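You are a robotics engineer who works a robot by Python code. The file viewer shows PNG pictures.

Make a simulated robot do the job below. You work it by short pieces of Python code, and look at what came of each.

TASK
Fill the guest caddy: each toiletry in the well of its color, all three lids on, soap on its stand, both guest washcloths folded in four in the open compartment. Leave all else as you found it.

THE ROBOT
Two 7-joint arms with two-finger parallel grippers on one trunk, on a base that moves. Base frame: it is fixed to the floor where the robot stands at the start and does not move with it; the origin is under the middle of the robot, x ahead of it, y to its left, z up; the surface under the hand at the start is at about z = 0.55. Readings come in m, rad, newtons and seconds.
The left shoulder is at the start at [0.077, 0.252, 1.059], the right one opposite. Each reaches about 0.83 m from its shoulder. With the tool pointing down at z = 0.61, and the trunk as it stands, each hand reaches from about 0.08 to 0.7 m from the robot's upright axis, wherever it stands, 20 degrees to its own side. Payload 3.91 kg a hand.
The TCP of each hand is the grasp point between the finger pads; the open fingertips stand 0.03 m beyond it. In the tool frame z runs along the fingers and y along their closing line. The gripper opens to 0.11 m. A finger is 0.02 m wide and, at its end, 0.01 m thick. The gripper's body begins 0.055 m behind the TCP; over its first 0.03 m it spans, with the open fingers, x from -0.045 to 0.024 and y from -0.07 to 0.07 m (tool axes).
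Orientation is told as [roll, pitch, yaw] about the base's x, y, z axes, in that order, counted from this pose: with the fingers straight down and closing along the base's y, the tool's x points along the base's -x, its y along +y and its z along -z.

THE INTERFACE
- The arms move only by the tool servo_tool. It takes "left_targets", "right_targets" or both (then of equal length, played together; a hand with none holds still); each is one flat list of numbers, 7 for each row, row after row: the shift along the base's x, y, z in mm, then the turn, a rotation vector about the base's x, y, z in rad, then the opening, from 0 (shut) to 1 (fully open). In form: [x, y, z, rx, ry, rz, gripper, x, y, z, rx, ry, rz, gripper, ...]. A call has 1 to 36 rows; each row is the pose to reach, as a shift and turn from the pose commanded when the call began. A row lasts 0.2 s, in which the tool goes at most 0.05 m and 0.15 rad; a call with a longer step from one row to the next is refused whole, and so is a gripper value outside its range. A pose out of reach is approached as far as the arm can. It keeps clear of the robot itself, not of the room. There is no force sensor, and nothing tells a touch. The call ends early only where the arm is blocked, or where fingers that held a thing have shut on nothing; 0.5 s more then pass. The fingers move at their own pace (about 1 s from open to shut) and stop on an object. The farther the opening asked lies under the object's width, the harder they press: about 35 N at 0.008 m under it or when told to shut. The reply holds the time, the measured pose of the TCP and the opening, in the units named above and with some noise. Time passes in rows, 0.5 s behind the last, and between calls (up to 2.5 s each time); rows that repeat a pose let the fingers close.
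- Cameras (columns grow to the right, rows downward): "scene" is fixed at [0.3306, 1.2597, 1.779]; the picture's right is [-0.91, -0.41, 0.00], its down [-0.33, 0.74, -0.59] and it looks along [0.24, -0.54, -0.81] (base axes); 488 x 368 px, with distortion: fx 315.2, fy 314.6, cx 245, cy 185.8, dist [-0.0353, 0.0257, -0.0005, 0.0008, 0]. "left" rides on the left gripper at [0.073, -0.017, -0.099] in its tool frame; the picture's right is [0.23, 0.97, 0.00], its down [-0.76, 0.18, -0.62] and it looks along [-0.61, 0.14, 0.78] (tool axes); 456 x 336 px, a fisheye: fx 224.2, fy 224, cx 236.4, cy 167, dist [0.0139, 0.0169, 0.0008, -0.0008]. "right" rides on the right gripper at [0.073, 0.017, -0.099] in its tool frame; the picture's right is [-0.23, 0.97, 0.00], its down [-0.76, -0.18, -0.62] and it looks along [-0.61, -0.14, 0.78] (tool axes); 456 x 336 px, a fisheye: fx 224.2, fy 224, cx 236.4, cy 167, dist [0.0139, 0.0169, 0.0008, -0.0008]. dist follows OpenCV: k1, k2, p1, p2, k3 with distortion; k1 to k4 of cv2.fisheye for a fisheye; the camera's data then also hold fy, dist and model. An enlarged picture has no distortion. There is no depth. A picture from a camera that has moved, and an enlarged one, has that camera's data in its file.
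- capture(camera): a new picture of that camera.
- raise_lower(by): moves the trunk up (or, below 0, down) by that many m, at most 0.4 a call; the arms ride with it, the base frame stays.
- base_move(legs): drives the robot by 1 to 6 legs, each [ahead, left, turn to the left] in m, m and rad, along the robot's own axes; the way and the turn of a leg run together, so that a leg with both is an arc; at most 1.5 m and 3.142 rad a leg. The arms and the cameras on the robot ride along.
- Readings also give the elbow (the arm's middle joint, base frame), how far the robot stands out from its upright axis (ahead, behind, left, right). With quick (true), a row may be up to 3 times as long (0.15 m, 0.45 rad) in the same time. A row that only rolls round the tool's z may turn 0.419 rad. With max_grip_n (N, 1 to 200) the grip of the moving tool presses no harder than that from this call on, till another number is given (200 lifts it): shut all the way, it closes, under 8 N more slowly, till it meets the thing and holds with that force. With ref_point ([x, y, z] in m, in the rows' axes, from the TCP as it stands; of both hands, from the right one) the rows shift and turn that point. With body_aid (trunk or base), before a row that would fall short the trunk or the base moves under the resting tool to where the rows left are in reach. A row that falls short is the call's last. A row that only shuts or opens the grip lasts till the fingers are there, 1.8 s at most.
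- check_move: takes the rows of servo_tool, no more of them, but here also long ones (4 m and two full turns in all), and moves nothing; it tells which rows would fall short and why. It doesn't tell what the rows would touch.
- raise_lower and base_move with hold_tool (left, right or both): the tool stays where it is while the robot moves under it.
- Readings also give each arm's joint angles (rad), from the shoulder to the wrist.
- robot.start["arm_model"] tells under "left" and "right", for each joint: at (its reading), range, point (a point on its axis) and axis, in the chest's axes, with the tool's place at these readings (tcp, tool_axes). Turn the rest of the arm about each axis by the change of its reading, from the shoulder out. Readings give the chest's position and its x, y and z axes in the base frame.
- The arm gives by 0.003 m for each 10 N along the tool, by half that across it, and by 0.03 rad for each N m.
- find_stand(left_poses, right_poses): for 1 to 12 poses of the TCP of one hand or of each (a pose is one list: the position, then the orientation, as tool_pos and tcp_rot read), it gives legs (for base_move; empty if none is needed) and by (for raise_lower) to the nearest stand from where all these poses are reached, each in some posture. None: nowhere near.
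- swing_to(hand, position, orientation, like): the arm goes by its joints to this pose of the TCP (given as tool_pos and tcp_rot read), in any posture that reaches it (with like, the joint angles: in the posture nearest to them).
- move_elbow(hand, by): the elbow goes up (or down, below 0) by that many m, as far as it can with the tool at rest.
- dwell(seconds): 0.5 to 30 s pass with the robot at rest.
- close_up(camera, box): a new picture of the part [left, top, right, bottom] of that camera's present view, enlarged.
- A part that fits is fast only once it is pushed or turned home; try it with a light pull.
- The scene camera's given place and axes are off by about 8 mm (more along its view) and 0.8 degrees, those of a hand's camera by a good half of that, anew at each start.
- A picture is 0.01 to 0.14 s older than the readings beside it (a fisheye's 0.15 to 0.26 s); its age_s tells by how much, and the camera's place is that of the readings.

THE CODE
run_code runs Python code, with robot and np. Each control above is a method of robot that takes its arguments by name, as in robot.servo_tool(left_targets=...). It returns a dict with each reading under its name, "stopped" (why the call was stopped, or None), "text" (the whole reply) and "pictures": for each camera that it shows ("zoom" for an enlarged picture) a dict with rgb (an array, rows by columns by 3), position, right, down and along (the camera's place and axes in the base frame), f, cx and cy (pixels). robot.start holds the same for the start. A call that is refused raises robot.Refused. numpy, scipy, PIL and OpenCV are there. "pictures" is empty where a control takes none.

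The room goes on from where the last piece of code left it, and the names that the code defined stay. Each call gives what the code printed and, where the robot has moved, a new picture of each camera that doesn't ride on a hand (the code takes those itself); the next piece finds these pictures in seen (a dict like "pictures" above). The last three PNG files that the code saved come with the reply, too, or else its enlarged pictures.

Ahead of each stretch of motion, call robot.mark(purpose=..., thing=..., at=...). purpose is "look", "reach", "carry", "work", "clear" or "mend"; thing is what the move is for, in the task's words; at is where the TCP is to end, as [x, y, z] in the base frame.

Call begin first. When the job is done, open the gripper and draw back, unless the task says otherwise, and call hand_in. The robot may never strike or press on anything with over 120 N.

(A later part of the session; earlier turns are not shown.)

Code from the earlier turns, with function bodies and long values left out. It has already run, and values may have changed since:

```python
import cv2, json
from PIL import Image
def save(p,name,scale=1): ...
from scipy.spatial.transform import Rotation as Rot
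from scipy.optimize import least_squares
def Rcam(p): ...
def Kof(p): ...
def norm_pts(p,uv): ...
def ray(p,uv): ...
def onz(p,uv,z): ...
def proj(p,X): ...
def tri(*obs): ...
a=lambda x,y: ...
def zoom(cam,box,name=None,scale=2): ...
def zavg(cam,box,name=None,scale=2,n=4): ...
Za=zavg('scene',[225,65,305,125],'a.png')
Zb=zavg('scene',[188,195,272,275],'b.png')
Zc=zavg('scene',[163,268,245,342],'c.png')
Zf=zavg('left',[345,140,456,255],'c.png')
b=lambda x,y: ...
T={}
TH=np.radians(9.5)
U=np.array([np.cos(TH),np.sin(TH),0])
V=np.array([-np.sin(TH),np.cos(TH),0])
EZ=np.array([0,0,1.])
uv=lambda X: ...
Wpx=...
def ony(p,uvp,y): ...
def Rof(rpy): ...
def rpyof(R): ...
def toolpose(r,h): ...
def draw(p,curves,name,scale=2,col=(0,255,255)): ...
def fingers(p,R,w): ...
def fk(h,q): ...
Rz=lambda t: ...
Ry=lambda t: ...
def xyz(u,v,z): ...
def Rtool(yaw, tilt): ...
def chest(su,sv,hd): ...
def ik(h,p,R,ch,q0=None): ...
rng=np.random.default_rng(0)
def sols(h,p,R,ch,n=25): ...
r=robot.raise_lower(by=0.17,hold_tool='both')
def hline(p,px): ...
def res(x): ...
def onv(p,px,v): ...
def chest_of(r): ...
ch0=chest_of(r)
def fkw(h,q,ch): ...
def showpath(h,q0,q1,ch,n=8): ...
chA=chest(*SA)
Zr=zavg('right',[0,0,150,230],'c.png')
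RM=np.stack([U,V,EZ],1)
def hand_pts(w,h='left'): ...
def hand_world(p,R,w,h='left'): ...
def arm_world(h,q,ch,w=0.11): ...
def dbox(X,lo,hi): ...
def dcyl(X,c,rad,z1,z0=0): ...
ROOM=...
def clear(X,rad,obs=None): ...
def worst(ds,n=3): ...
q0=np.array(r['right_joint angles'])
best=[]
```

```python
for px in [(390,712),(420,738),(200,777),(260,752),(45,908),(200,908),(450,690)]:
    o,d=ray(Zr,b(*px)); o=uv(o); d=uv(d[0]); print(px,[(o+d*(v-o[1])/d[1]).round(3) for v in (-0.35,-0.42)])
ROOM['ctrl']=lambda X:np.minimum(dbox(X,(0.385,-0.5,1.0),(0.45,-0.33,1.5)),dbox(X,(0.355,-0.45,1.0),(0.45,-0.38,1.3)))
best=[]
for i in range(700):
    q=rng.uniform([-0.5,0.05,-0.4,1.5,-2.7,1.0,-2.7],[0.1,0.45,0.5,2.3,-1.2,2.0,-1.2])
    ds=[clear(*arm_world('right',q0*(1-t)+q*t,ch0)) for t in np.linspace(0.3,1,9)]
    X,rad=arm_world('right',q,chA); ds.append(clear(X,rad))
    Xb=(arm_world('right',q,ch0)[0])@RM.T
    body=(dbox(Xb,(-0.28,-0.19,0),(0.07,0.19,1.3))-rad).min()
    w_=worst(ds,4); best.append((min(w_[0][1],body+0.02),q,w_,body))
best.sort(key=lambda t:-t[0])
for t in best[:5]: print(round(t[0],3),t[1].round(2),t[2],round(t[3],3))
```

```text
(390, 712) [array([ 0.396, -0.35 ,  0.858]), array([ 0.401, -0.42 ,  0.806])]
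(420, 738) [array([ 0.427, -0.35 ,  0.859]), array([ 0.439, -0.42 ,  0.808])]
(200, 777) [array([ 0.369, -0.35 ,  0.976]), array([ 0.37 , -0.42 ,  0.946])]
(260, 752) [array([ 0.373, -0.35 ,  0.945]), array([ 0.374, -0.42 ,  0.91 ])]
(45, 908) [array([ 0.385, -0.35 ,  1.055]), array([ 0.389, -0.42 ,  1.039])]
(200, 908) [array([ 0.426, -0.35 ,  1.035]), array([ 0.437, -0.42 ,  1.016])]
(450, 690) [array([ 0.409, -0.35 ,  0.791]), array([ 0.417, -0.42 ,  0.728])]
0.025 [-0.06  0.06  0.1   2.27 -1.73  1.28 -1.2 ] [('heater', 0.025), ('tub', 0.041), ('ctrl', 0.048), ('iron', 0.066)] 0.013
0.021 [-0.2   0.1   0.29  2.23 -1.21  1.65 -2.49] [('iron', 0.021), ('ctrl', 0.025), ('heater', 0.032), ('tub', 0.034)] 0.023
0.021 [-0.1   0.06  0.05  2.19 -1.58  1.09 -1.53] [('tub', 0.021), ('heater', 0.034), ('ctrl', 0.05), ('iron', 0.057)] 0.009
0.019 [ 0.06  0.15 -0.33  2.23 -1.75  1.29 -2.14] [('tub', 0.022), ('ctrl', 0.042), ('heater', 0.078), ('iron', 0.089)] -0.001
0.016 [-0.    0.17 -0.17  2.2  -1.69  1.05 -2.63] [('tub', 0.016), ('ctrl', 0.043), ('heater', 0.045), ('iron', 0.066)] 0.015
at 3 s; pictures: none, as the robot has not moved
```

```python
from scipy.optimize import minimize
SA=(0.175,0.14,-20); chA=chest(*SA); print('shoulder',uv(chA[0]+chA[1]@np.array([0.02,0.252,0])), xyz(SA[0],SA[1],0))
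def score(q,pr=False):
    ds=[clear(*arm_world('right',q0*(1-t)+q*t,ch0)) for t in np.linspace(0.3,1,9)]
    X,rad=arm_world('right',q,chA); ds.append(clear(X,rad))
    Xb=(arm_world('right',q,ch0)[0])@RM.T
    body=(dbox(Xb,(-0.28,-0.19,0),(0.07,0.19,1.3))-rad).min()
    w_=worst(ds,4)
    if pr: print(q.round(2),w_,round(body,3))
    pen=np.maximum(q-np.array([3,2,2,2.35,2.7,1.85,2.8]),0).sum()+np.maximum(np.array([-1,0,-2,0,-2.7,-1.8,-2.8])-q,0).sum()
    return -min(w_[0][1],body+0.03)+pen
for qs in ([-0.06,0.1,0.1,2.27,-1.73,1.4,-1.4],[-0.1,0.2,0.2,2.2,-2.2,1.7,-2.2]):
    s=minimize(score,np.array(qs),method='Nelder-Mead',options=dict(maxfev=500,initial_simplex=np.array(qs)+np.r_[np.zeros((1,7)),np.eye(7)*0.15])); score(s.x,True)
    showpath('right',q0,s.x,ch0,5)
```

```text
shoulder [0.2837 0.3686 1.2378] [0.1495 0.167  0.    ]
[-0.08  0.08  0.15  2.29 -1.7   1.43 -1.37] [('ctrl', 0.048), ('iron', 0.054), ('tub', 0.064), ('heater', 0.072)] 0.018
  tcp [0.435 0.008 1.044] z [ 0. -0. -1.] wrist [0.43 0.01 1.23] elbow [ 0.31 -0.27  1.28]
  tcp [0.333 0.091 1.044] z [-0.29  0.39 -0.87] wrist [0.39 0.02 1.21] elbow [ 0.31 -0.28  1.16]
  tcp [0.299 0.102 1.089] z [-0.4   0.73 -0.55] wrist [ 0.38 -0.04  1.19] elbow [ 0.25 -0.28  1.05]
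  tcp [0.315 0.045 1.103] z [-0.25  0.95 -0.21] wrist [ 0.36 -0.13  1.14] elbow [ 0.16 -0.28  0.96]
  tcp [ 0.323 -0.058  1.056] z [ 0.1   0.99 -0.05] wrist [ 0.3  -0.25  1.07] elbow [ 0.04 -0.28  0.91]
  tcp [ 0.273 -0.176  0.978] z [ 0.45  0.88 -0.18] wrist [ 0.19 -0.34  1.01] elbow [-0.1  -0.27  0.91]
[-0.04  0.27  0.18  2.33 -2.19  1.62 -2.18] [('ctrl', 0.041), ('tub', 0.045), ('iron', 0.048), ('heater', 0.048)] 0.049
  tcp [0.435 0.008 1.044] z [ 0. -0. -1.] wrist [0.43 0.01 1.23] elbow [ 0.31 -0.27  1.28]
  tcp [0.361 0.068 1.039] z [-0.19  0.35 -0.92] wrist [0.4  0.   1.21] elbow [ 0.3  -0.29  1.16]
  tcp [0.346 0.062 1.059] z [-0.21  0.67 -0.72] wrist [ 0.39 -0.06  1.19] elbow [ 0.25 -0.3   1.05]
  tcp [ 0.363 -0.011  1.042] z [-0.02  0.84 -0.54] wrist [ 0.37 -0.17  1.15] elbow [ 0.16 -0.32  0.96]
  tcp [ 0.351 -0.133  0.978] z [ 0.26  0.8  -0.55] wrist [ 0.3  -0.28  1.08] elbow [ 0.04 -0.33  0.92]
  tcp [ 0.271 -0.275  0.908] z [ 0.42  0.52 -0.74] wrist [ 0.19 -0.38  1.05] elbow [-0.09 -0.34  0.92]
at 3 s; pictures: none, as the robot has not moved
```

```python
qR=np.array([-0.07,0.14,0.16,2.29,-1.9,1.52,-1.6]); score(qR,True)
pR,RR,_=fkw('right',qR,ch0)
TILT=38
qL,e,pts=ik('left',xyz(0.635,0.645,1.0),Rtool(35,TILT),chA,[0.3,0.9,0.1,2.0,0.7,-1.4,0.6]); print(qL,e,uv(pts[3]))
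pL,RL,_=fkw('left',qL,ch0)
print(worst([clear(*arm_world('left',np.array(r['left_joint angles'])*(1-t)+qL*t,ch0)) for t in np.linspace(0,1,9)]))
print(worst([clear(*arm_world(h,q,chest(SA[0]*t,SA[1]*t,-9.5*(1-t)+SA[2]*t))) for t in np.linspace(0,1,9) for h,q in (('left',qL),('right',qR))],5))
robot.mark(purpose='clear',thing='right arm, out of the way to the caddy',at=pR.tolist())
r=robot.swing_to(hand='right',position=pR.tolist(),orientation=rpyof(RR).tolist(),like=qR.tolist()); print(r['text'])
robot.mark(purpose='reach',thing='red lip balm',at=[0.549,0.77,0.91])
r=robot.swing_to(hand='left',position=pL.tolist(),orientation=rpyof(RL).tolist(),like=qL.tolist()); print(r['text'])
```

```text
[-0.07  0.14  0.16  2.29 -1.9   1.52 -1.6 ] [('tub', 0.012), ('ctrl', 0.045), ('iron', 0.048), ('heater', 0.059)] 0.028
[-0.1893  0.6121  0.8708  2.21    0.4553 -1.6456  0.6131] 3.8246433050068047e-07 [0.274  0.5956 0.9928]
[('washer', 0.119), ('tub', 0.132), ('comp', 0.205)]
[('tub', 0.012), ('iron', 0.049), ('heater', 0.059), ('ctrl', 0.068), ('washer', 0.117)]
clock: 8.1
left_tool_pos: [0.3671, 0.394, 1.1205]
left_tcp_rot: [-0.002, -0.004, -0.007]
left_gripper_width: 0.1099
left_joint angles: [-0.101, 2.114, 0.248, 2.068, 1.984, -1.234, 0.576]
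left_elbow: [0.1061, 0.5331, 1.4001]
right_tool_pos: [0.3003, -0.1554, 0.9358]
right_tcp_rot: [0.821, 0.878, -0.941]
right_gripper_width: 0.1099
right_joint angles: [-0.08, 0.194, 0.129, 2.281, -1.881, 1.466, -1.583]
right_elbow: [-0.045, -0.3202, 0.9191]
trunk travel left (down, up): [-0.492, 0.023]
robot x, y, heading: [-0.0008, -0.0003, -0.0]
stands out: [0.42, 0.28, 0.61, 0.4]
chest position: [0.0023, -0.0001, 1.2439]
chest axes: [[0.9762, 0.0, -0.2167], [0.0, 1.0, 0.0], [0.2167, 0.0, 0.9762]]
clock: 11.7
left_tool_pos: [0.2586, 0.6317, 0.9995]
left_tcp_rot: [0.0, -0.661, 0.956]
left_gripper_width: 0.1099
left_joint angles: [-0.333, 0.702, 0.864, 2.204, 0.522, -1.567, 0.745]
left_elbow: [-0.0871, 0.4839, 1.0257]
right_tool_pos: [0.3003, -0.1555, 0.9354]
right_tcp_rot: [0.82, 0.878, -0.939]
right_gripper_width: 0.1099
right_joint angles: [-0.08, 0.194, 0.129, 2.279, -1.881, 1.466, -1.587]
right_elbow: [-0.0448, -0.3201, 0.9199]
trunk travel left (down, up): [-0.492, 0.023]
robot x, y, heading: [-0.0007, -0.0003, -0.0]
stands out: [0.37, 0.28, 0.69, 0.4]
chest position: [0.0022, -0.0, 1.2442]
chest axes: [[0.9765, 0.0, -0.2154], [0.0, 1.0, 0.0], [0.2154, 0.0, 0.9765]]
at 12 s; pictures: scene
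```

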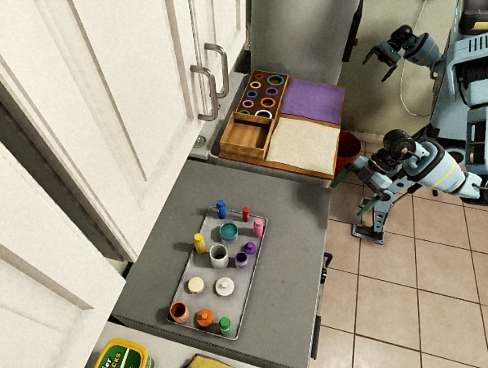

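```python
Cp0=np.array([0.003,0.0,1.2442]); CR0=np.array(r['chest axes']).T
REF_board=zavg('scene',[212,62,352,186],'a.png')
REF_caddy=zavg('scene',[232,66,298,122])
REF_all=robot.capture(camera='scene')['pictures']['scene']
L1=robot.capture(camera='left')['pictures']['left']; save(L1,'b.png',2)
def boxfor(cam_pic,pts,pad=6,minsz=76):
    q=proj(cam_pic,np.array(pts).reshape(-1,3)); lo=q.min(0)-pad; hi=q.max(0)+pad
    c=(lo+hi)/2; s=np.maximum(hi-lo,minsz); H,W=cam_pic['rgb'].shape[:2]
    s=np.minimum(s,[W,H]); lo=np.clip(c-s/2,0,np.array([W,H])-s)
    return [int(lo[0]),int(lo[1]),int(lo[0]+s[0]),int(lo[1]+s[1])]
L1z=zavg('left',boxfor(L1,list(T.values())+[xyz(0.745,0.665,0.94),xyz(0.63,1.0,0.85)],15),'c.png')
cmd={}
def sync(r,hs=('left','right')):
    for h in hs: cmd[h]=(np.array(r[h+'_tool_pos'],float),Rof(r[h+'_tcp_rot']))
sync(r); grip={'left':1.0,'right':1.0}
def dense(p0,R0_,g0,wps):
    # wps: dicts p,R,g,v (m per row on the leg to it),c (corner cut)
    Y=[np.r_[p0,0,0,0,g0]];vs=[];cs=[];Rp=R0_
    for w in wps:
        Rp=w.get('R',Rp); y=np.r_[w.get('p',Y[-1][:3]),Rot.from_matrix(Rp@R0_.T).as_rotvec(),w.get('g',Y[-1][6])]
        Y.append(y);vs.append(w.get('v',0.045));cs.append(w.get('c',0.03))
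    Y=np.array(Y);pts=[Y[0]];vv=[];cur=Y[0]
    def seg(a_,b_,v):
        for t in np.linspace(0,1,41)[1:]: pts.append(a_+(b_-a_)*t);vv.append(v)
    for i in range(1,len(Y)):
        if i==len(Y)-1 or cs[i-1]<=0: seg(cur,Y[i],vs[i-1]);cur=Y[i];continue
        l0=np.linalg.norm(Y[i,:3]-Y[i-1,:3])+1e-9;l1=np.linalg.norm(Y[i+1,:3]-Y[i,:3])+1e-9
        A=Y[i]+(Y[i-1]-Y[i])*min(0.5,cs[i-1]/l0);B=Y[i]+(Y[i+1]-Y[i])*min(0.5,cs[i-1]/l1)
        seg(cur,A,vs[i-1])
        for t in np.linspace(0,1,21)[1:]: pts.append((1-t)**2*A+2*t*(1-t)*Y[i]+t*t*B);vv.append(vs[i-1]*(1-t)+vs[i]*t)
        cur=B
    return np.array(pts),np.array(vv)
def timed(pts,vv,acc=0.016,n=None):
    d=np.diff(pts,axis=0)
    ds=np.max([np.linalg.norm(d[:,:3],axis=1),np.linalg.norm(d[:,3:6],axis=1)*0.045/0.13,np.abs(d[:,6])*0.06,np.full(len(d),1e-7)],0)
    v=np.r_[0,np.minimum(vv[:-1],vv[1:]),0]
    for i in range(len(ds)): v[i+1]=min(v[i+1],np.sqrt(v[i]**2+2*acc*ds[i]))
    for i in range(len(ds)-1,-1,-1): v[i]=min(v[i],np.sqrt(v[i+1]**2+2*acc*ds[i]))
    t=np.r_[0,np.cumsum(2*ds/np.maximum(v[:-1]+v[1:],1e-6))]
    n=max(n or 0,int(np.ceil(t[-1])),1); ts=np.linspace(0,t[-1],n+1)[1:]
    return np.stack([np.interp(ts,t,pts[:,k]) for k in range(7)],1)
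def plan(h,wps,n=None): return timed(*dense(cmd[h][0],cmd[h][1],grip[h],wps),n=n)
def flat(h,Y):
    Z=Y.copy(); Z[:,:3]=(Y[:,:3]-cmd[h][0])*1000; Z[:,6]=np.clip(Z[:,6],0,1); return [round(float(x),4) for x in Z.ravel()]
def poses(h,Y): return [(y[:3],Rot.from_rotvec(y[3:6]).as_matrix()@cmd[h][1],y[6]*0.11) for y in Y]
def run(left=None,right=None,**kw):
    global r
    args={h+'_targets':flat(h,Y) for h,Y in (('left',left),('right',right)) if Y is not None}
    r=robot.servo_tool(**args,**kw)
    for h,Y in (('left',left),('right',right)):
        if Y is None: continue
        p,R,w=poses(h,Y)[-1]; cmd[h]=(p,R); grip[h]=float(Y[-1,6]); pm,Rm=toolpose(r,h)
        print(h,'rows',len(Y),'t',r['clock'],'tcp',uv(pm),'err mm',((pm-p)@RM*1000).round(1),'rot',Rot.from_matrix(Rm@R.T).as_rotvec().round(3),'w',r[h+'_gripper_width'],'elbow',uv(np.array(r[h+'_elbow'])).round(2),'q',np.array(r[h+'_joint angles']).round(2))
    if r['stopped']: print('STOPPED',r['stopped']); print(r['text'])
    return r
```

```text
at 12 s; pictures: a.png, b.png, c.png
```

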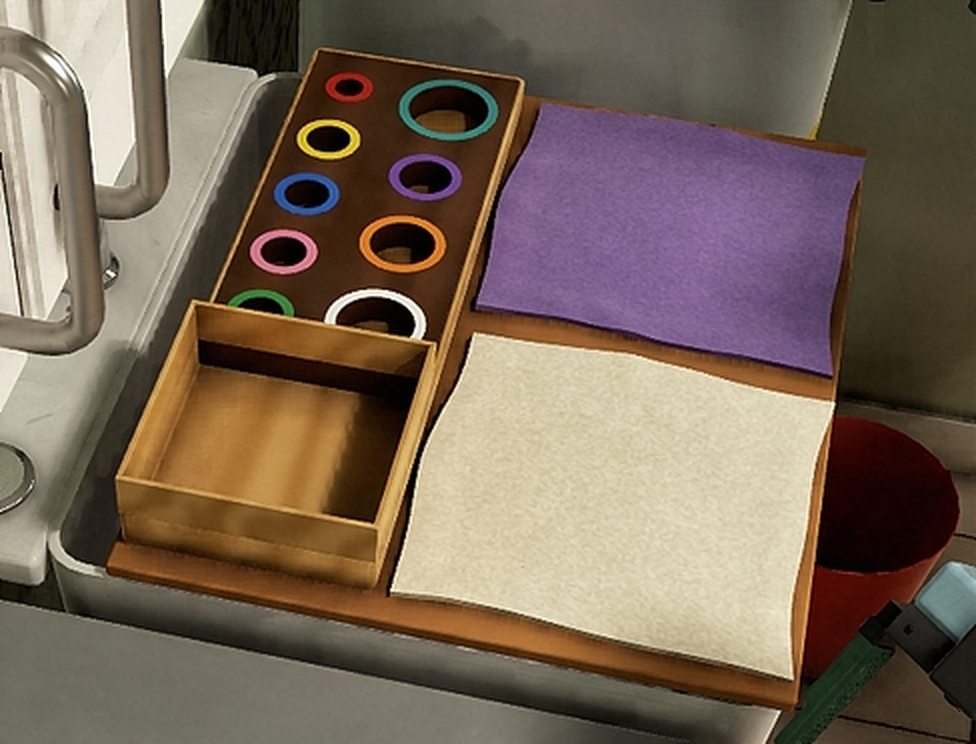

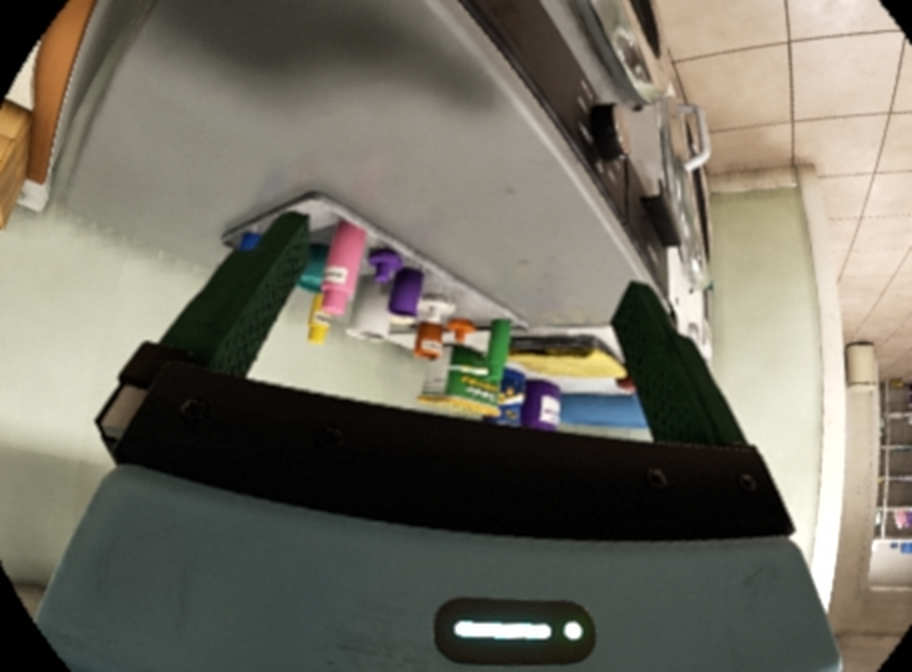

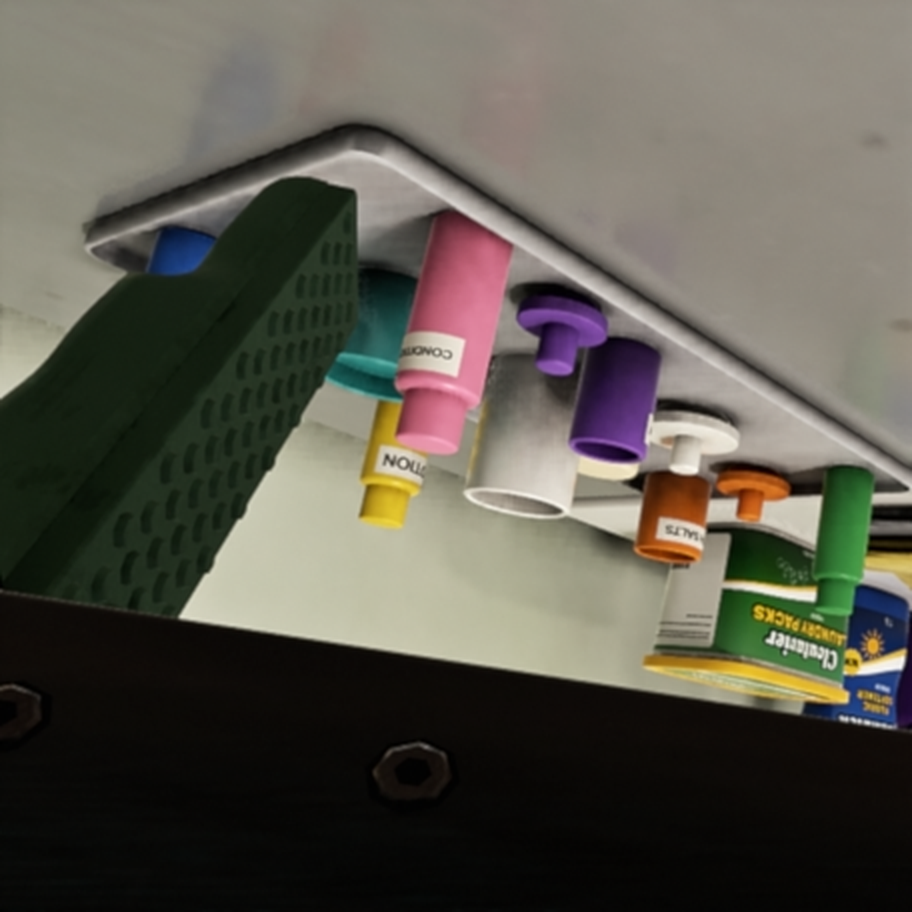

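```python
def flip(p):
    q=dict(p); H,W=p['rgb'].shape[:2]; q['rgb']=np.ascontiguousarray(p['rgb'][::-1,::-1]); q['right']=-np.array(p['right']); q['down']=-np.array(p['down']); q['cx']=W-1-p['cx']; q['cy']=H-1-p['cy']; return q
pR2=cmd['right'][0]+np.array([-0.01,0.0,0.07])
robot.mark(purpose='clear',thing='right arm, out of the way to the caddy',at=pR2.tolist())
run(right=plan('right',[dict(p=pR2)]))
W_=worst([clear(*arm_world(h,r[h+'_joint angles'],chest(SA[0]*t,SA[1]*t,-9.5*(1-t)+SA[2]*t))) for t in np.linspace(0,1,9) for h in ('left','right')],5); print(W_)
assert W_[0][1]>0.03
def arc_leg(r,su,sv,hd):
    x,y,h=r['robot x, y, heading']; d=Rz(-h)@(xyz(su,sv,0)-np.array([x,y,0])); dh=np.radians(hd)+TH-h
    if abs(dh)>1e-6: d=Rz(-dh/2)@d*(dh/2)/np.sin(dh/2)
    return [float(d[0]),float(d[1]),float(dh)]
leg=arc_leg(r,*SA); print(leg)
robot.mark(purpose='reach',thing='red lip balm',at=[0.549,0.77,0.91])
r=robot.base_move(legs=[leg]); print(r['text']); sync(r)
print(uv(np.r_[r['robot x, y, heading'][:2],0]),uv(cmd['left'][0]))
L2=flip(robot.capture(camera='left')['pictures']['left']); save(L2,'b.png',2)
```

```text
right rows 5 t 13.1 tcp [ 0.2612 -0.2011  1.006 ] err mm [0.5 0.2 0.6] rot [ 0.001 -0.001 -0.004] w 0.1099 elbow [-0.07 -0.33  0.92] q [ 0.    0.23  0.17  2.47 -1.84  1.56 -1.34]
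[('iron', 0.062), ('heater', 0.067), ('ctrl', 0.069), ('tub', 0.083), ('washer', 0.12)]
[0.1345461563120864, 0.18056628205400269, -0.18325957145940458]
clock: 15.4
left_tool_pos: [0.516, 0.744, 1.0008]
left_tcp_rot: [0.0, -0.663, 0.777]
left_gripper_width: 0.1099
left_joint angles: [-0.332, 0.705, 0.867, 2.208, 0.525, -1.569, 0.747]
left_elbow: [0.1509, 0.662, 1.026]
right_tool_pos: [0.4062, -0.0362, 1.0057]
right_tcp_rot: [0.824, 0.88, -1.119]
right_gripper_width: 0.1099
right_joint angles: [-0.003, 0.232, 0.169, 2.466, -1.836, 1.557, -1.339]
right_elbow: [0.0691, -0.1551, 0.9183]
trunk travel left (down, up): [-0.492, 0.023]
robot x, y, heading: [0.1499, 0.1689, -0.179]
stands out: [0.36, 0.28, 0.69, 0.4]
chest position: [0.1512, 0.1677, 1.2432]
chest axes: [[0.96, -0.1743, -0.219], [0.1788, 0.9839, 0.001], [0.2153, -0.0401, 0.9757]]
[0.1757 0.1418 0.    ] [0.6317 0.6486 1.0008]
at 15 s; pictures: scene, b.png
```

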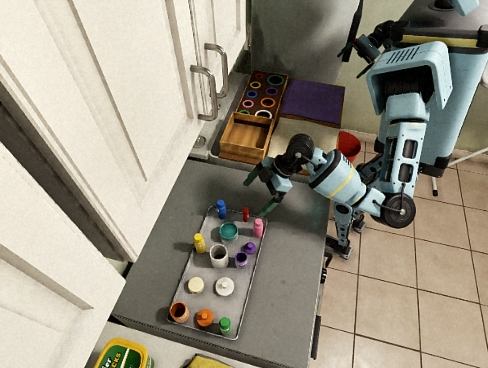

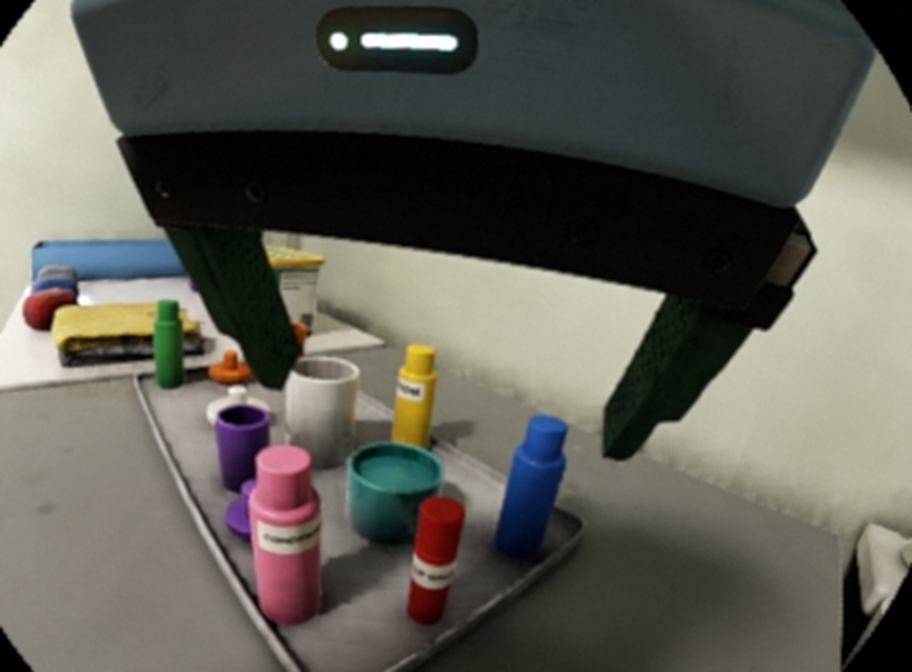

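```python
from scipy.ndimage import map_coordinates, gaussian_filter
def prep(p):
    if '_im' not in p or p.get('_id')!=id(p['rgb']):
        im=np.sqrt(p['rgb'].astype(np.float32)/255+0.01); p['_im']=gaussian_filter(im,(1.0,1.0,0)); p['_id']=id(p['rgb'])
    return p['_im']
def find_edges(p,q,nrm,k):
    im=prep(p); s=np.arange(-k-2,k+2.01,0.5); P_=q[:,None,:]+s[None,:,None]*nrm[:,None,:]
    prof=np.stack([map_coordinates(im[...,c],[P_[...,1],P_[...,0]],order=1,mode='nearest') for c in range(3)],-1)
    g=np.gradient(prof,axis=1); gm=g.mean(-1,keepdims=True); G=np.sqrt((gm[...,0]**2)*1.0+((g-gm)**2).sum(-1)*1.5)
    wgt=np.exp(-0.5*(s/(0.8*k))**2); wgt[:3]=0; wgt[-3:]=0
    i=np.argmax(G*wgt,1); n=np.arange(len(q)); off=np.zeros(len(q))
    for j in n:
        ii=i[j]
        while 3<ii<len(s)-4 and max(G[j,ii-1],G[j,ii+1])>G[j,ii]: ii+=1 if G[j,ii+1]>G[j,ii-1] else -1
        lo,hi=max(ii-4,0),min(ii+5,len(s)); ww=np.maximum(G[j,lo:hi]-0.5*G[j,ii],0); off[j]=(ww*s[lo:hi]).sum()/max(ww.sum(),1e-9); i[j]=ii
    H,W=im.shape[:2]; ok=(q[:,0]>3)&(q[:,0]<W-4)&(q[:,1]>3)&(q[:,1]<H-4)&(G[n,i]>0.004)
    return q+off[:,None]*nrm,ok
def efit(x0,model,pics,ks=(12,6,3,2),prior=None,mask=None,show=None,fs=0.5):
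    # model(x,pic_index)-> list of polylines (N,3); 
    x=np.array(x0,float); x0=x.copy()
    for k in ks:
        data=[]
        for i,p in enumerate(pics):
            cs=model(x,i); qs=[proj(p,c) for c in cs]
            tg=np.concatenate([np.gradient(q,axis=0) for q in qs]); q=np.concatenate(qs)
            nrm=np.c_[tg[:,1],-tg[:,0]]; nrm/=np.linalg.norm(nrm,axis=1,keepdims=True)+1e-12
            e,ok=find_edges(p,q,nrm,k)
            if mask: ok&=mask(i,np.concatenate(cs),q)
            data.append((e,nrm,ok))
        def f(x):
            out=[((proj(p,np.concatenate(model(x,i)))-e)*nrm).sum(1)[ok] for i,(p,(e,nrm,ok)) in enumerate(zip(pics,data))]
            if prior is not None: out.append((x-x0)/np.array(prior)*0.5)
            return np.concatenate(out)
        s=least_squares(f,x,loss='cauchy',f_scale=max(fs,k/5),x_scale=1e-3,diff_step=None); x=s.x
    res=s.fun[:len(s.fun)-(len(x) if prior is not None else 0)]
    efit.last=(data,res,float(np.median(np.abs(res))),float(np.mean(np.abs(res)<1)))
    if show:
        ims=[]
        for i,p in enumerate(pics):
            sc=2; im=cv2.resize(p['rgb'],None,fx=sc,fy=sc,interpolation=cv2.INTER_CUBIC)
            q=(proj(p,np.concatenate(model(x,i)))+0.5)*sc-0.5
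            for t,ok in zip(q,data[i][2]):
                if ok: cv2.circle(im,tuple(np.round(t*16).astype(int).tolist()),20,(0,255,255),-1,cv2.LINE_AA,4)
            qq=q[data[i][2]]
            if len(qq):
                lo=np.maximum(qq.min(0)-40,0).astype(int); hi=(qq.max(0)+40).astype(int); im=im[lo[1]:hi[1],lo[0]:hi[0]]
            ims.append(im)
        tile(ims,show)
    return x
def tile(ims,name,H=700):
    ims=[cv2.resize(im,(max(1,int(im.shape[1]*H/im.shape[0])),H),interpolation=cv2.INTER_AREA if im.shape[0]>H else cv2.INTER_CUBIC) for im in ims]
    im=np.concatenate(ims,1)
    if im.shape[1]>1500: im=cv2.resize(im,(1500,int(H*1500/im.shape[1])),interpolation=cv2.INTER_AREA)
    Image.fromarray(im).save(name)
def frame(ax):
    ax=np.array(ax,float); ax/=np.linalg.norm(ax); e1=np.cross([0,1,0],ax); e1/=np.linalg.norm(e1); return e1,np.cross(ax,e1),ax
def rev(C,base,parts,ax=(0,0,1)):
    # parts: ('side',r,z0,z1) ('near',r,z) ('far',r,z) ('full',r,z)
    e1,e2,e3=frame(ax); d=np.array(C)-base; ph=np.arctan2(d@e2,d@e1); D=np.hypot(d@e1,d@e2); out=[]
    for t in parts:
        rr=t[1]; al=np.arccos(np.clip(rr/D,-1,1))
        if t[0] in('side','sideL','sideR'):
            for sg in {'side':(-1,1),'sideL':(-1,),'sideR':(1,)}[t[0]]:
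                an=ph+sg*al; zs=np.linspace(t[2],t[3],t[4] if len(t)>4 else 16)
                out.append(base+rr*(np.cos(an)*e1+np.sin(an)*e2)+zs[:,None]*e3)
        else:
            fr=t[3] if len(t)>3 else 0.75
            an={'near':ph+np.linspace(-fr*al,fr*al,20),'far':ph+np.pi+np.linspace(-fr,fr,20)*(np.pi-al),'full':ph+np.linspace(0,2*np.pi,48,endpoint=False)}[t[0]]
            out.append(base+rr*(np.cos(an)[:,None]*e1+np.sin(an)[:,None]*e2)+t[2]*e3)
    return out
def look(h,pts,pad=8,n=2,minsz=76,name=None):
    raw=robot.capture(camera=h)['pictures'][h]
    p=zavg(h,boxfor(raw,pts,pad,minsz),n=n)
    if h!='scene': p=flip(p)
    if name: save(p,name,2)
    return p
def cylpts(c,rad,z0,z1): return [np.array([c[0]+rad*np.cos(t),c[1]+rad*np.sin(t),z]) for t in np.arange(8)*np.pi/4 for z in (z0,z1)]
T['blue']=onz(Zb,b(399,68),0.937); T['green']=onz(Zc,b(693,535),0.937)+np.array([0,-0.003,0]); T['soap']=onz(Zc,b(408,160),0.872)
A2=look('left',cylpts(T['red'],0.012,0.85,0.922),name='a.png')
B2=look('left',sum([cylpts(T[n],0.03,0.85,0.94) for n in ('blue','pink','yellow','teal','pjar')],[]),pad=0,name='b.png')
Sz=zavg('scene',[188,195,272,275],'c.png')
```

```text
at 15 s; pictures: a.png, b.png, c.png
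```

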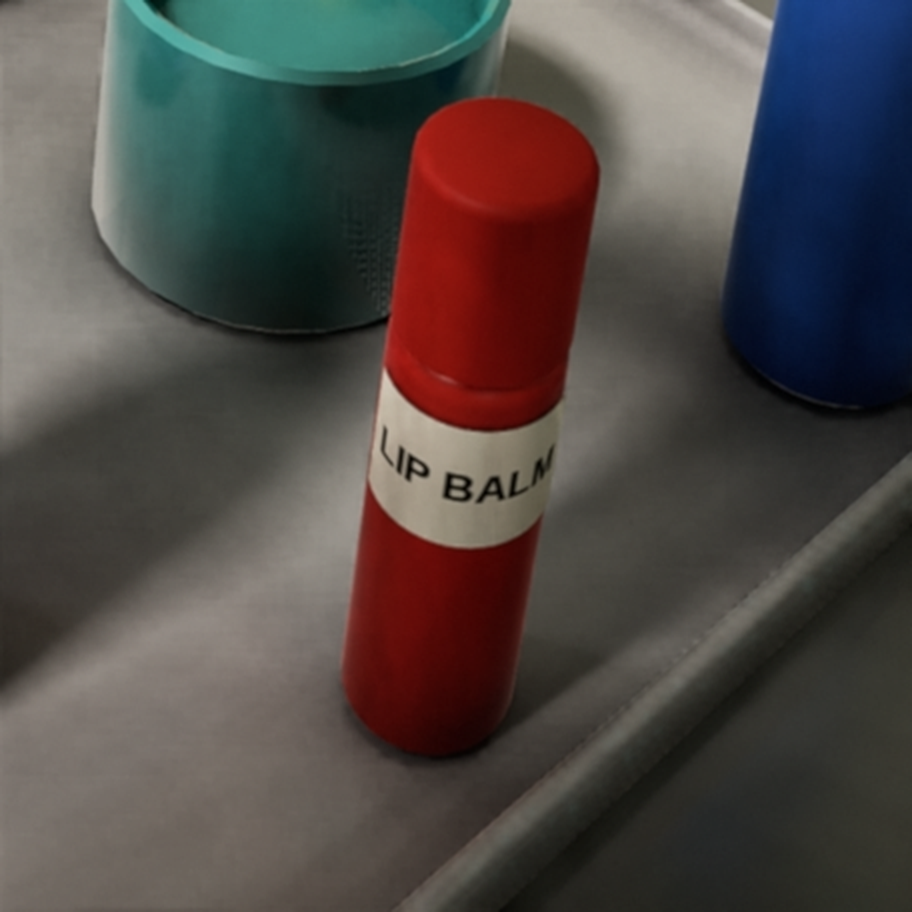

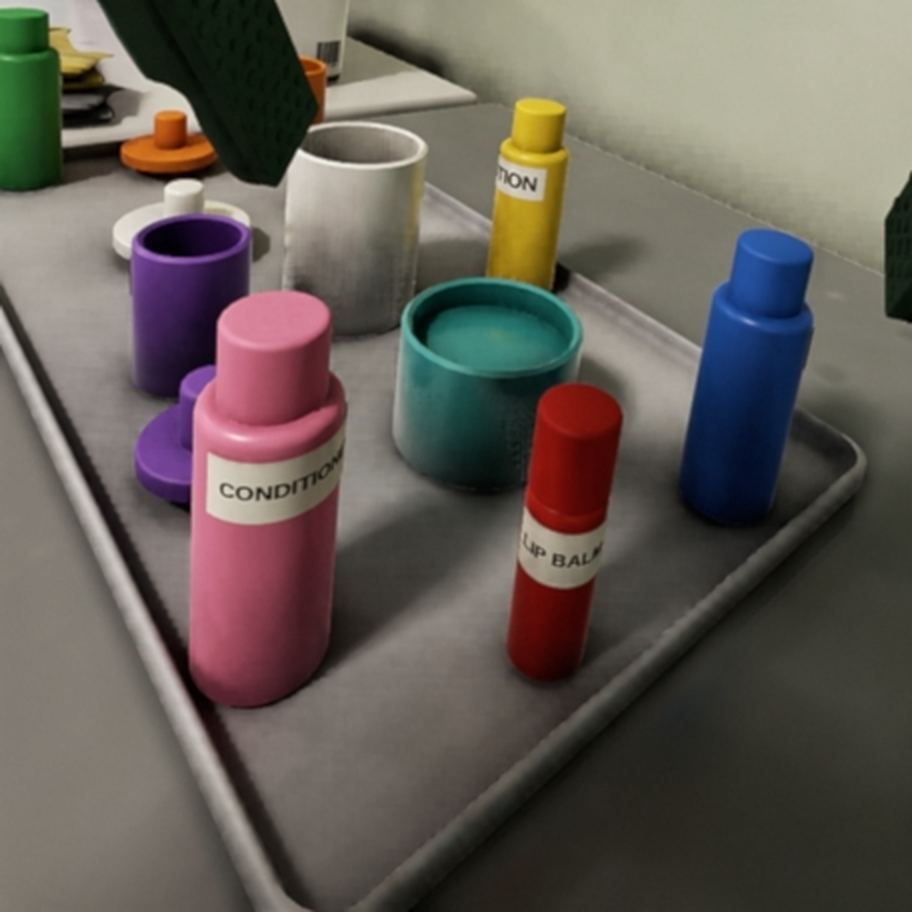

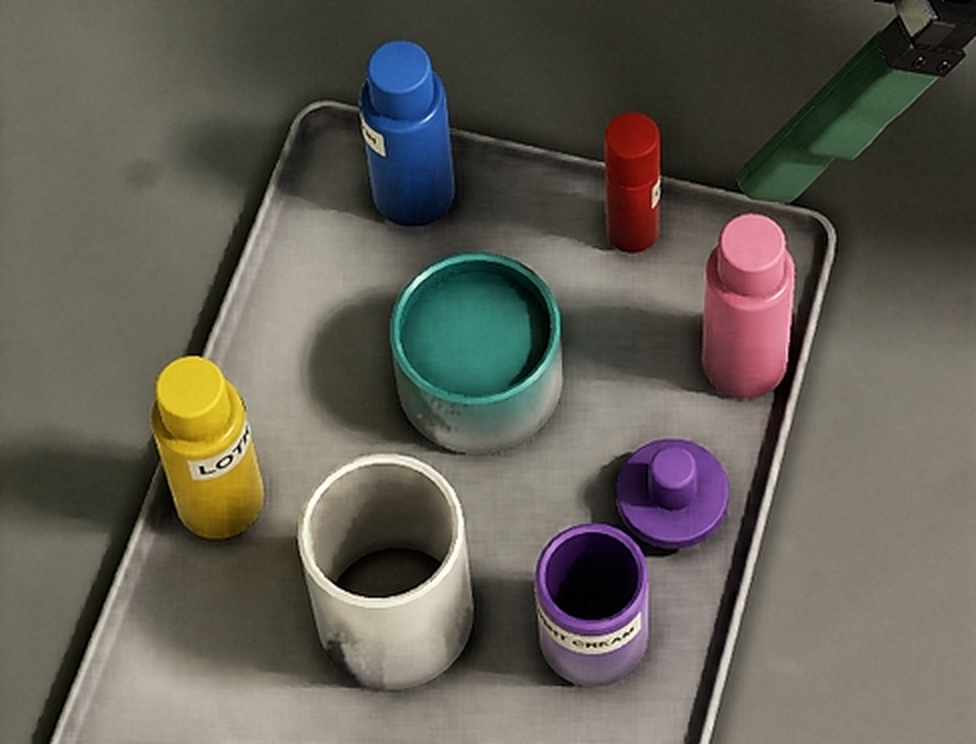

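```python
obs=dict(red=[(Zf,(189,411)),(B2,(580,410))],pink=[(Zf,(367,367)),(L1z,(428,439)),(B2,(275,321))],yellow=[(Zf,(346,584)),(L1z,(383,519)),(B2,(540,108))],
 teal=[(Zf,(254,425)),(B2,(490,326))],wjar=[(Zf,(459,482)),(L1z,(518,500)),(B2,(360,146))],pjar=[(Zf,(499,364)),(L1z,(608,449)),(B2,(191,236))],
 wlid=[(Zf,(584,381)),(L1z,(684,468)),(B2,(184,187))],olid=[(Zf,(711,424)),(L1z,(749,517)),(B2,(170,116))])
for n,o in obs.items():
    X,rs=tri(*[(p,b(*q)) for p,q in o]); print(n,uv(X),rs,'scene',uv(T[n]))
X,_=tri(*[(p,b(*q)) for p,q in obs['red']])
def m_red(x,C,ax=(0,0,1)):
    return rev(C,x[:3],[('side',x[3],0.003,0.036),('side',x[3]-0.0002,0.044,x[4]-0.003,10),('near',x[3]-0.0003,0.0004),('far',x[3]-0.0005,x[4]-0.0004)],ax)
pics=[A2,Zf]
x=efit([X[0],X[1],X[2]-0.067,0.0097,0.067],lambda x,i:m_red(x,pics[i]['position']),pics,show='a.png'); print(uv(x[:3]),x[3:],efit.last[2:])
```

```text
red [0.6703 0.6667 0.9197] [0.0005, 0.0005] scene [0.6687 0.6683 0.9187]
pink [0.6227 0.7168 0.932 ] [0.0022, 0.0006, 0.0018] scene [0.6172 0.7099 0.9372]
yellow [0.7998 0.8243 0.9292] [0.0022, 0.001, 0.0017] scene [0.7803 0.8051 0.9373]
teal [0.734  0.7686 0.8679] [0.0011, 0.0011] scene [0.7058 0.74   0.8914]
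wjar [0.7213 0.8464 0.9147] [0.0023, 0.0005, 0.0019] scene [0.709  0.8315 0.9218]
pjar [0.6488 0.8307 0.8969] [0.0044, 0.0015, 0.003] scene [0.644  0.8216 0.9018]
wlid [0.6777 0.9175 0.8771] [0.0043, 0.0016, 0.0028] scene [0.6718 0.9062 0.8823]
olid [0.7066 1.0177 0.8766] [0.0055, 0.0024, 0.0033] scene [0.7004 1.0033 0.882 ]
[0.6705 0.6666 0.8514] [0.0096 0.0689] (0.5293008232259584, 0.6467391304347826)
at 15 s; pictures: a.png
```

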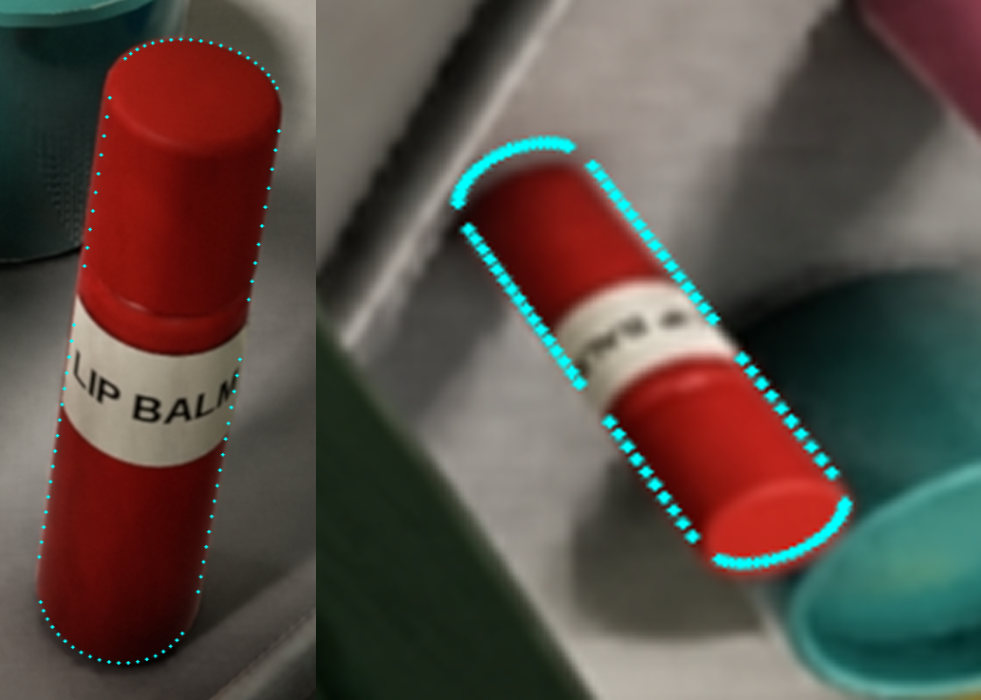

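```python
WELL={}
rin=dict(red=0.011,yellow=0.0165,blue=0.0165,pink=0.0165,green=0.0165,teal=0.031,purple=0.02,orange=0.024,white=0.029)
def ringm(c,ri,ro,n=40,ax=(0,0,1)):
    e1,e2,e3=frame(ax); an=np.linspace(0,2*np.pi,n,endpoint=False)[:,None]; d=np.cos(an)*e1+np.sin(an)*e2
    return [c+ri*d,c+ro*d]
for n,px in Wpx.items():
    c=onz(Za,b(*px),0.903)
    mk=None
    if n in('green','white'): mk=lambda i,X,q: q[:,1]<(578+(q[:,0]*2-95)*86/495)/2-3
    x=efit([c[0],c[1],rin[n],rin[n]+0.0075],lambda x,i:ringm(np.r_[x[:2],0.903],x[2],x[3]),[Za],ks=(4,3,2),mask=mk)
    WELL[n]=dict(c=np.r_[x[:2],0.903],ri=x[2],ro=x[3]); print(n,uv(WELL[n]['c']),x[2:],efit.last[2:])
cs=[]
for n,w_ in WELL.items():
    cs+=ringm(w_['c'],w_['ri'],w_['ro']); cs+=rev(Za['position'],w_['c'],[('far',w_['ri'],-0.025,0.5)])
draw(Za,cs,'a.png')
for n in('teal','orange'):
    w_=WELL[n]; x=efit([0.025],lambda x,i:rev(Za['position'],w_['c'],[('far',w_['ri'],-x[0],0.3)]),[Za],ks=(5,3,2)); print(n,'depth',x)
```

```text
red [ 0.7903 -0.0593  0.903 ] [0.0106 0.0186] (0.1143810943715435, 1.0)
yellow [0.7907 0.008  0.903 ] [0.0164 0.024 ] (0.09209242418772437, 1.0)
blue [0.7911 0.0754 0.903 ] [0.0162 0.0242] (0.07938333365074154, 1.0)
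pink [0.7915 0.1428 0.903 ] [0.0164 0.024 ] (0.06088287000808481, 1.0)
teal [ 0.7101 -0.051   0.903 ] [0.0304 0.0381] (0.11564304176952904, 1.0)
purple [0.7106 0.0345 0.903 ] [0.0193 0.0271] (0.09799061238677922, 1.0)
orange [0.7111 0.1129 0.903 ] [0.0234 0.031 ] (0.09299576703676164, 1.0)
white [0.7117 0.2003 0.903 ] [0.0275 0.035 ] (0.06680678724409359, 1.0)
green [0.7919 0.21   0.903 ] [0.0165 0.0239] (0.05062065620965551, 1.0)
teal depth [0.0223]
orange depth [0.0222]
at 15 s; pictures: a.png
```

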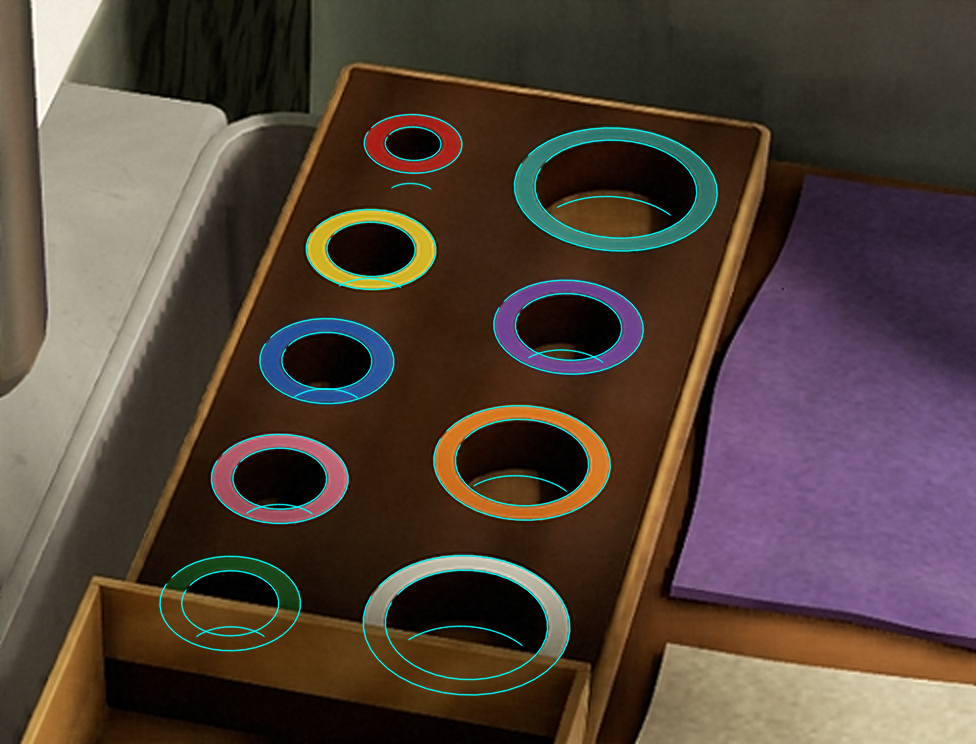

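```python
ZT=0.852
OBJ={n:dict(c=T[n].copy(),r=rr,H=H) for n,(rr,H) in dict(red=(0.0096,0.068),pink=(0.015,0.085),yellow=(0.015,0.085),blue=(0.015,0.085),green=(0.015,0.085),teal=(0.029,0.04),wjar=(0.0265,0.07),pjar=(0.018,0.05),ojar=(0.022,0.052),plid=(0.019,0.031),wlid=(0.027,0.031),olid=(0.023,0.031),soap=(0.024,0.02)).items()}
for n,o in OBJ.items(): o['c'][2]=ZT
OBJ['red']['c']=xyz(0.6705,0.6666,ZT)
def obstacles(skip=()):
    ob=dict(ROOM); ob['tray']=lambda X:dbox(X,(0.59,0.645,0),(0.80,1.045,0.853))
    for n,o in OBJ.items():
        if n in skip: continue
        c=uv(o['c'])
        if n.endswith('lid'): ob[n]=lambda X,c=c,o=o:np.minimum(dcyl(X,c,o['r'],c[2]+0.013),dcyl(X,c,0.008,c[2]+o['H']))
        else: ob[n]=lambda X,c=c,o=o:dcyl(X,c,o['r'],c[2]+o['H'])
    return ob
def check(h,Y,skip=(),held=None,n=4,lag=2):
    ps=poses(h,Y); ps=[(cmd[h][0],cmd[h][1],grip[h]*0.11)]+ps; ob=obstacles(skip); ds=[];dh=[]
    for i in range(1,len(ps)):
        for t in (0.5,1):
            p=ps[i-1][0]*(1-t)+ps[i][0]*t; R=ps[i][1]; w=max(ps[i][2],ps[max(i-lag,0)][2])
            if held is not None: w=max(w,2*held[1])
            ds.append(clear(*hand_world(p,R,w,h),ob))
            if held is not None:
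                X=np.array(cylpts(p+R@held[0],held[1],(p+R@held[0])[2],(p+R@held[0])[2]+0.03))@RM; dh.append(clear(X,0,ob))
    print('hand clearance',worst(ds,n),('held',worst(dh,n)) if dh else '')
    return worst(ds,n)
def grasp_pose(c,hc,yaw,s=0.010,tilt=None):
    R=Rtool(yaw,TILT if tilt is None else tilt); return c+EZ*hc-s*R[:,2],R
pg,Rg=grasp_pose(OBJ['red']['c'],0.05,35)
p0=cmd['left'][0]
Y=plan('left',[dict(p=p0*0.7+pg*0.3,R=Rg,g=0.42,v=0.01,c=0),dict(p=pg,v=0.025)])
check('left',Y)
robot.mark(purpose='reach',thing='red lip balm',at=pg.tolist())
run(left=Y)
A3=look('left',cylpts(OBJ['red']['c'],0.012,0.85,0.922),name='a.png')
B3=look('left',sum([cylpts(T[n],0.03,0.85,0.94) for n in ('blue','pink','yellow','teal','pjar')],[]),pad=0,name='b.png')
```

```text
hand clearance [('pink', 0.005), ('red', 0.011), ('teal', 0.023), ('tray', 0.027)] 
left rows 8 t 17.5 tcp [0.6672 0.6634 0.9094] err mm [ 1.8  0.3 -0.5] rot [-0.003  0.    -0.003] w 0.046 elbow [0.27 0.61 1.  ] q [-0.26  0.66  0.66  1.96  0.39 -1.31  0.73]
at 17 s; pictures: scene, a.png, b.png
```

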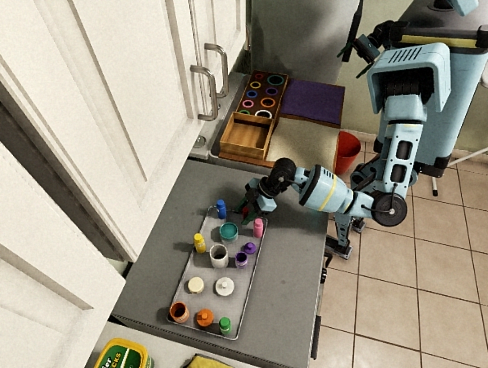

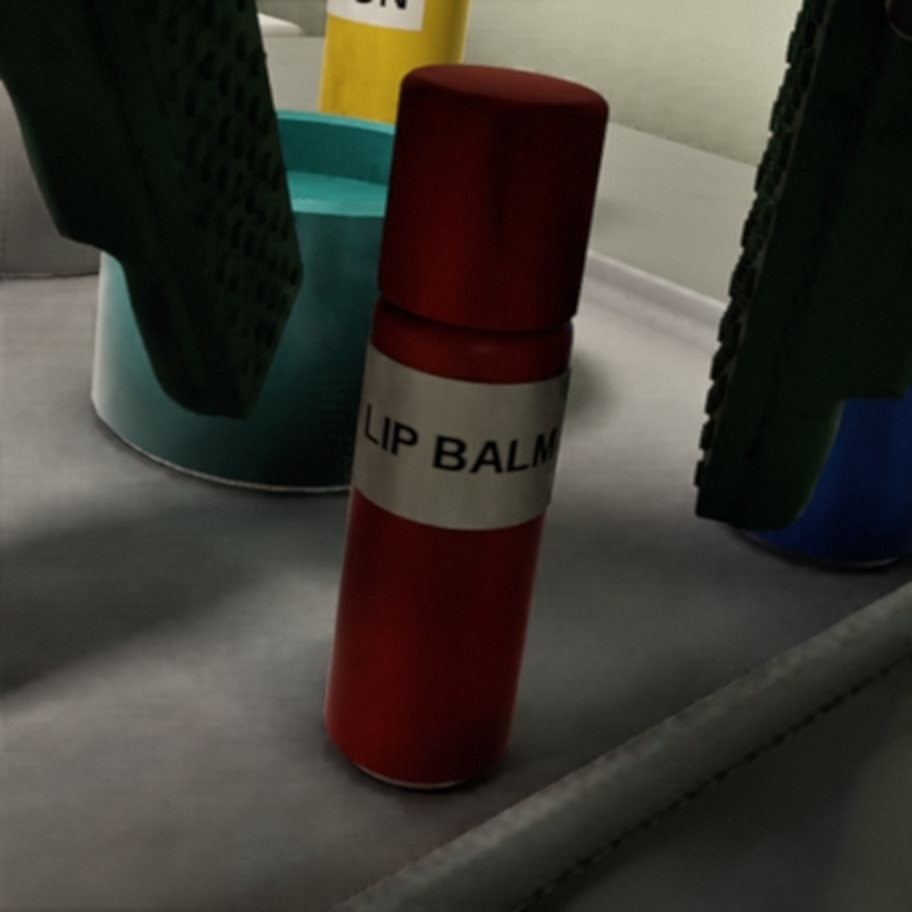

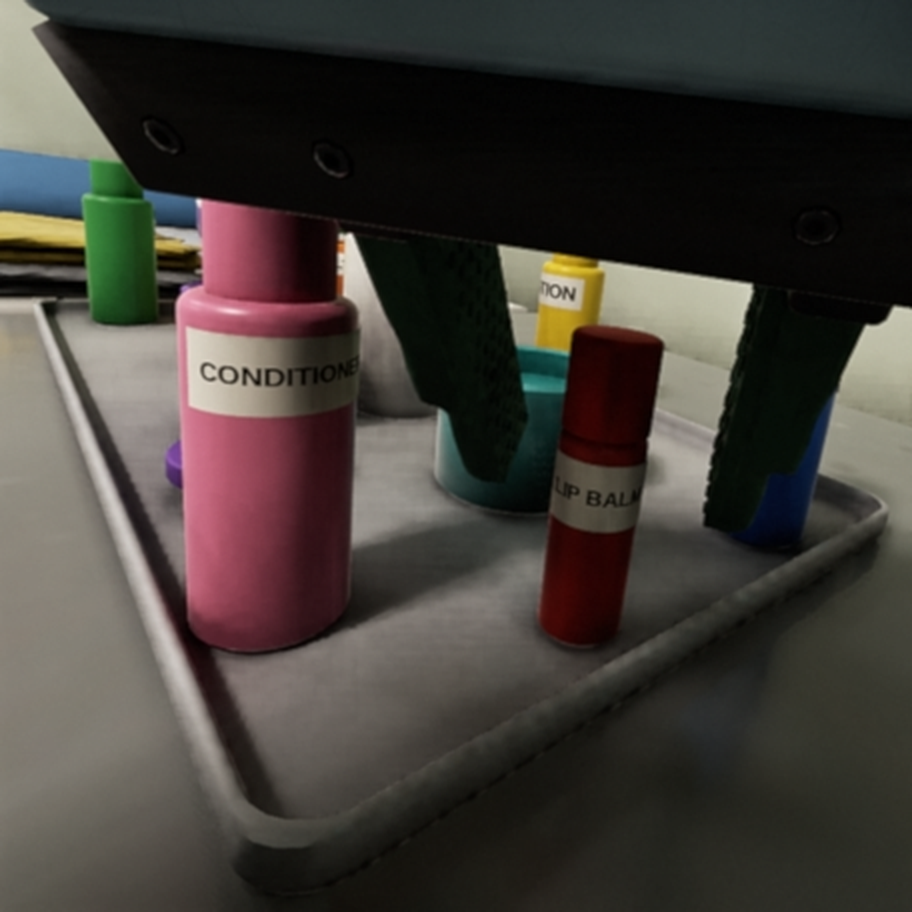

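```python
def m_red(x,C,ax=(0,0,1)):
    return rev(C,x[:3],[('side',x[3],0.003,0.021),('side',x[3],0.047,x[4]-0.003,10),('near',x[3]-0.0006,0.0004),('far',x[3]-0.0004,x[4]-0.0004)],ax)
pics=[A2,A3]
x=efit(np.r_[OBJ['red']['c'],0.0096,0.068],lambda x,i:m_red(x,pics[i]['position']),pics,ks=(20,10,5,3),show='a.png'); print(uv(x[:3]),x[3:],efit.last[2:])
xr=x
x=efit(np.r_[xr,0,0],lambda x,i:m_red(x,pics[i]['position'],(x[5],x[6],1)),pics,ks=(5,3),show='b.png'); print(uv(x[:3]),x[3:],efit.last[2:])
raw=[robot.capture(camera='left')['pictures']['left'] for i in range(3)]
pm,Rm=toolpose(r,'left')
for q in raw: print(q['position'],(q['position']-pm)@Rm,q['age_s'])
print(Rm.T@Rcam(raw[0]))
print('red in tool',(xr[:3]+EZ*0.05-pm)@Rm)
draw(A3,fingers(pm,Rm,0.046),'c.png')
```

```text
[0.6678 0.6633 0.8567] [0.0102 0.0656] (0.6962504517560086, 0.6201550387596899)
[0.6674 0.6627 0.8572] [0.0102 0.0651 0.0054 0.029 ] (0.32236608600263483, 0.7153846153846154)
[0.4764 0.6689 0.9426] [ 0.0731 -0.0179 -0.0989] 0.228
[0.4764 0.6689 0.9426] [ 0.0731 -0.0179 -0.0989] 0.228
[0.4764 0.6689 0.9426] [ 0.0731 -0.0179 -0.0989] 0.228
[[ 0.2269 -0.7608 -0.608 ]
 [ 0.9739  0.1762  0.1429]
 [-0.0017 -0.6246  0.781 ]]
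red in tool [ 0.0013 -0.0004  0.0024]
at 17 s; pictures: a.png, b.png, c.png
```

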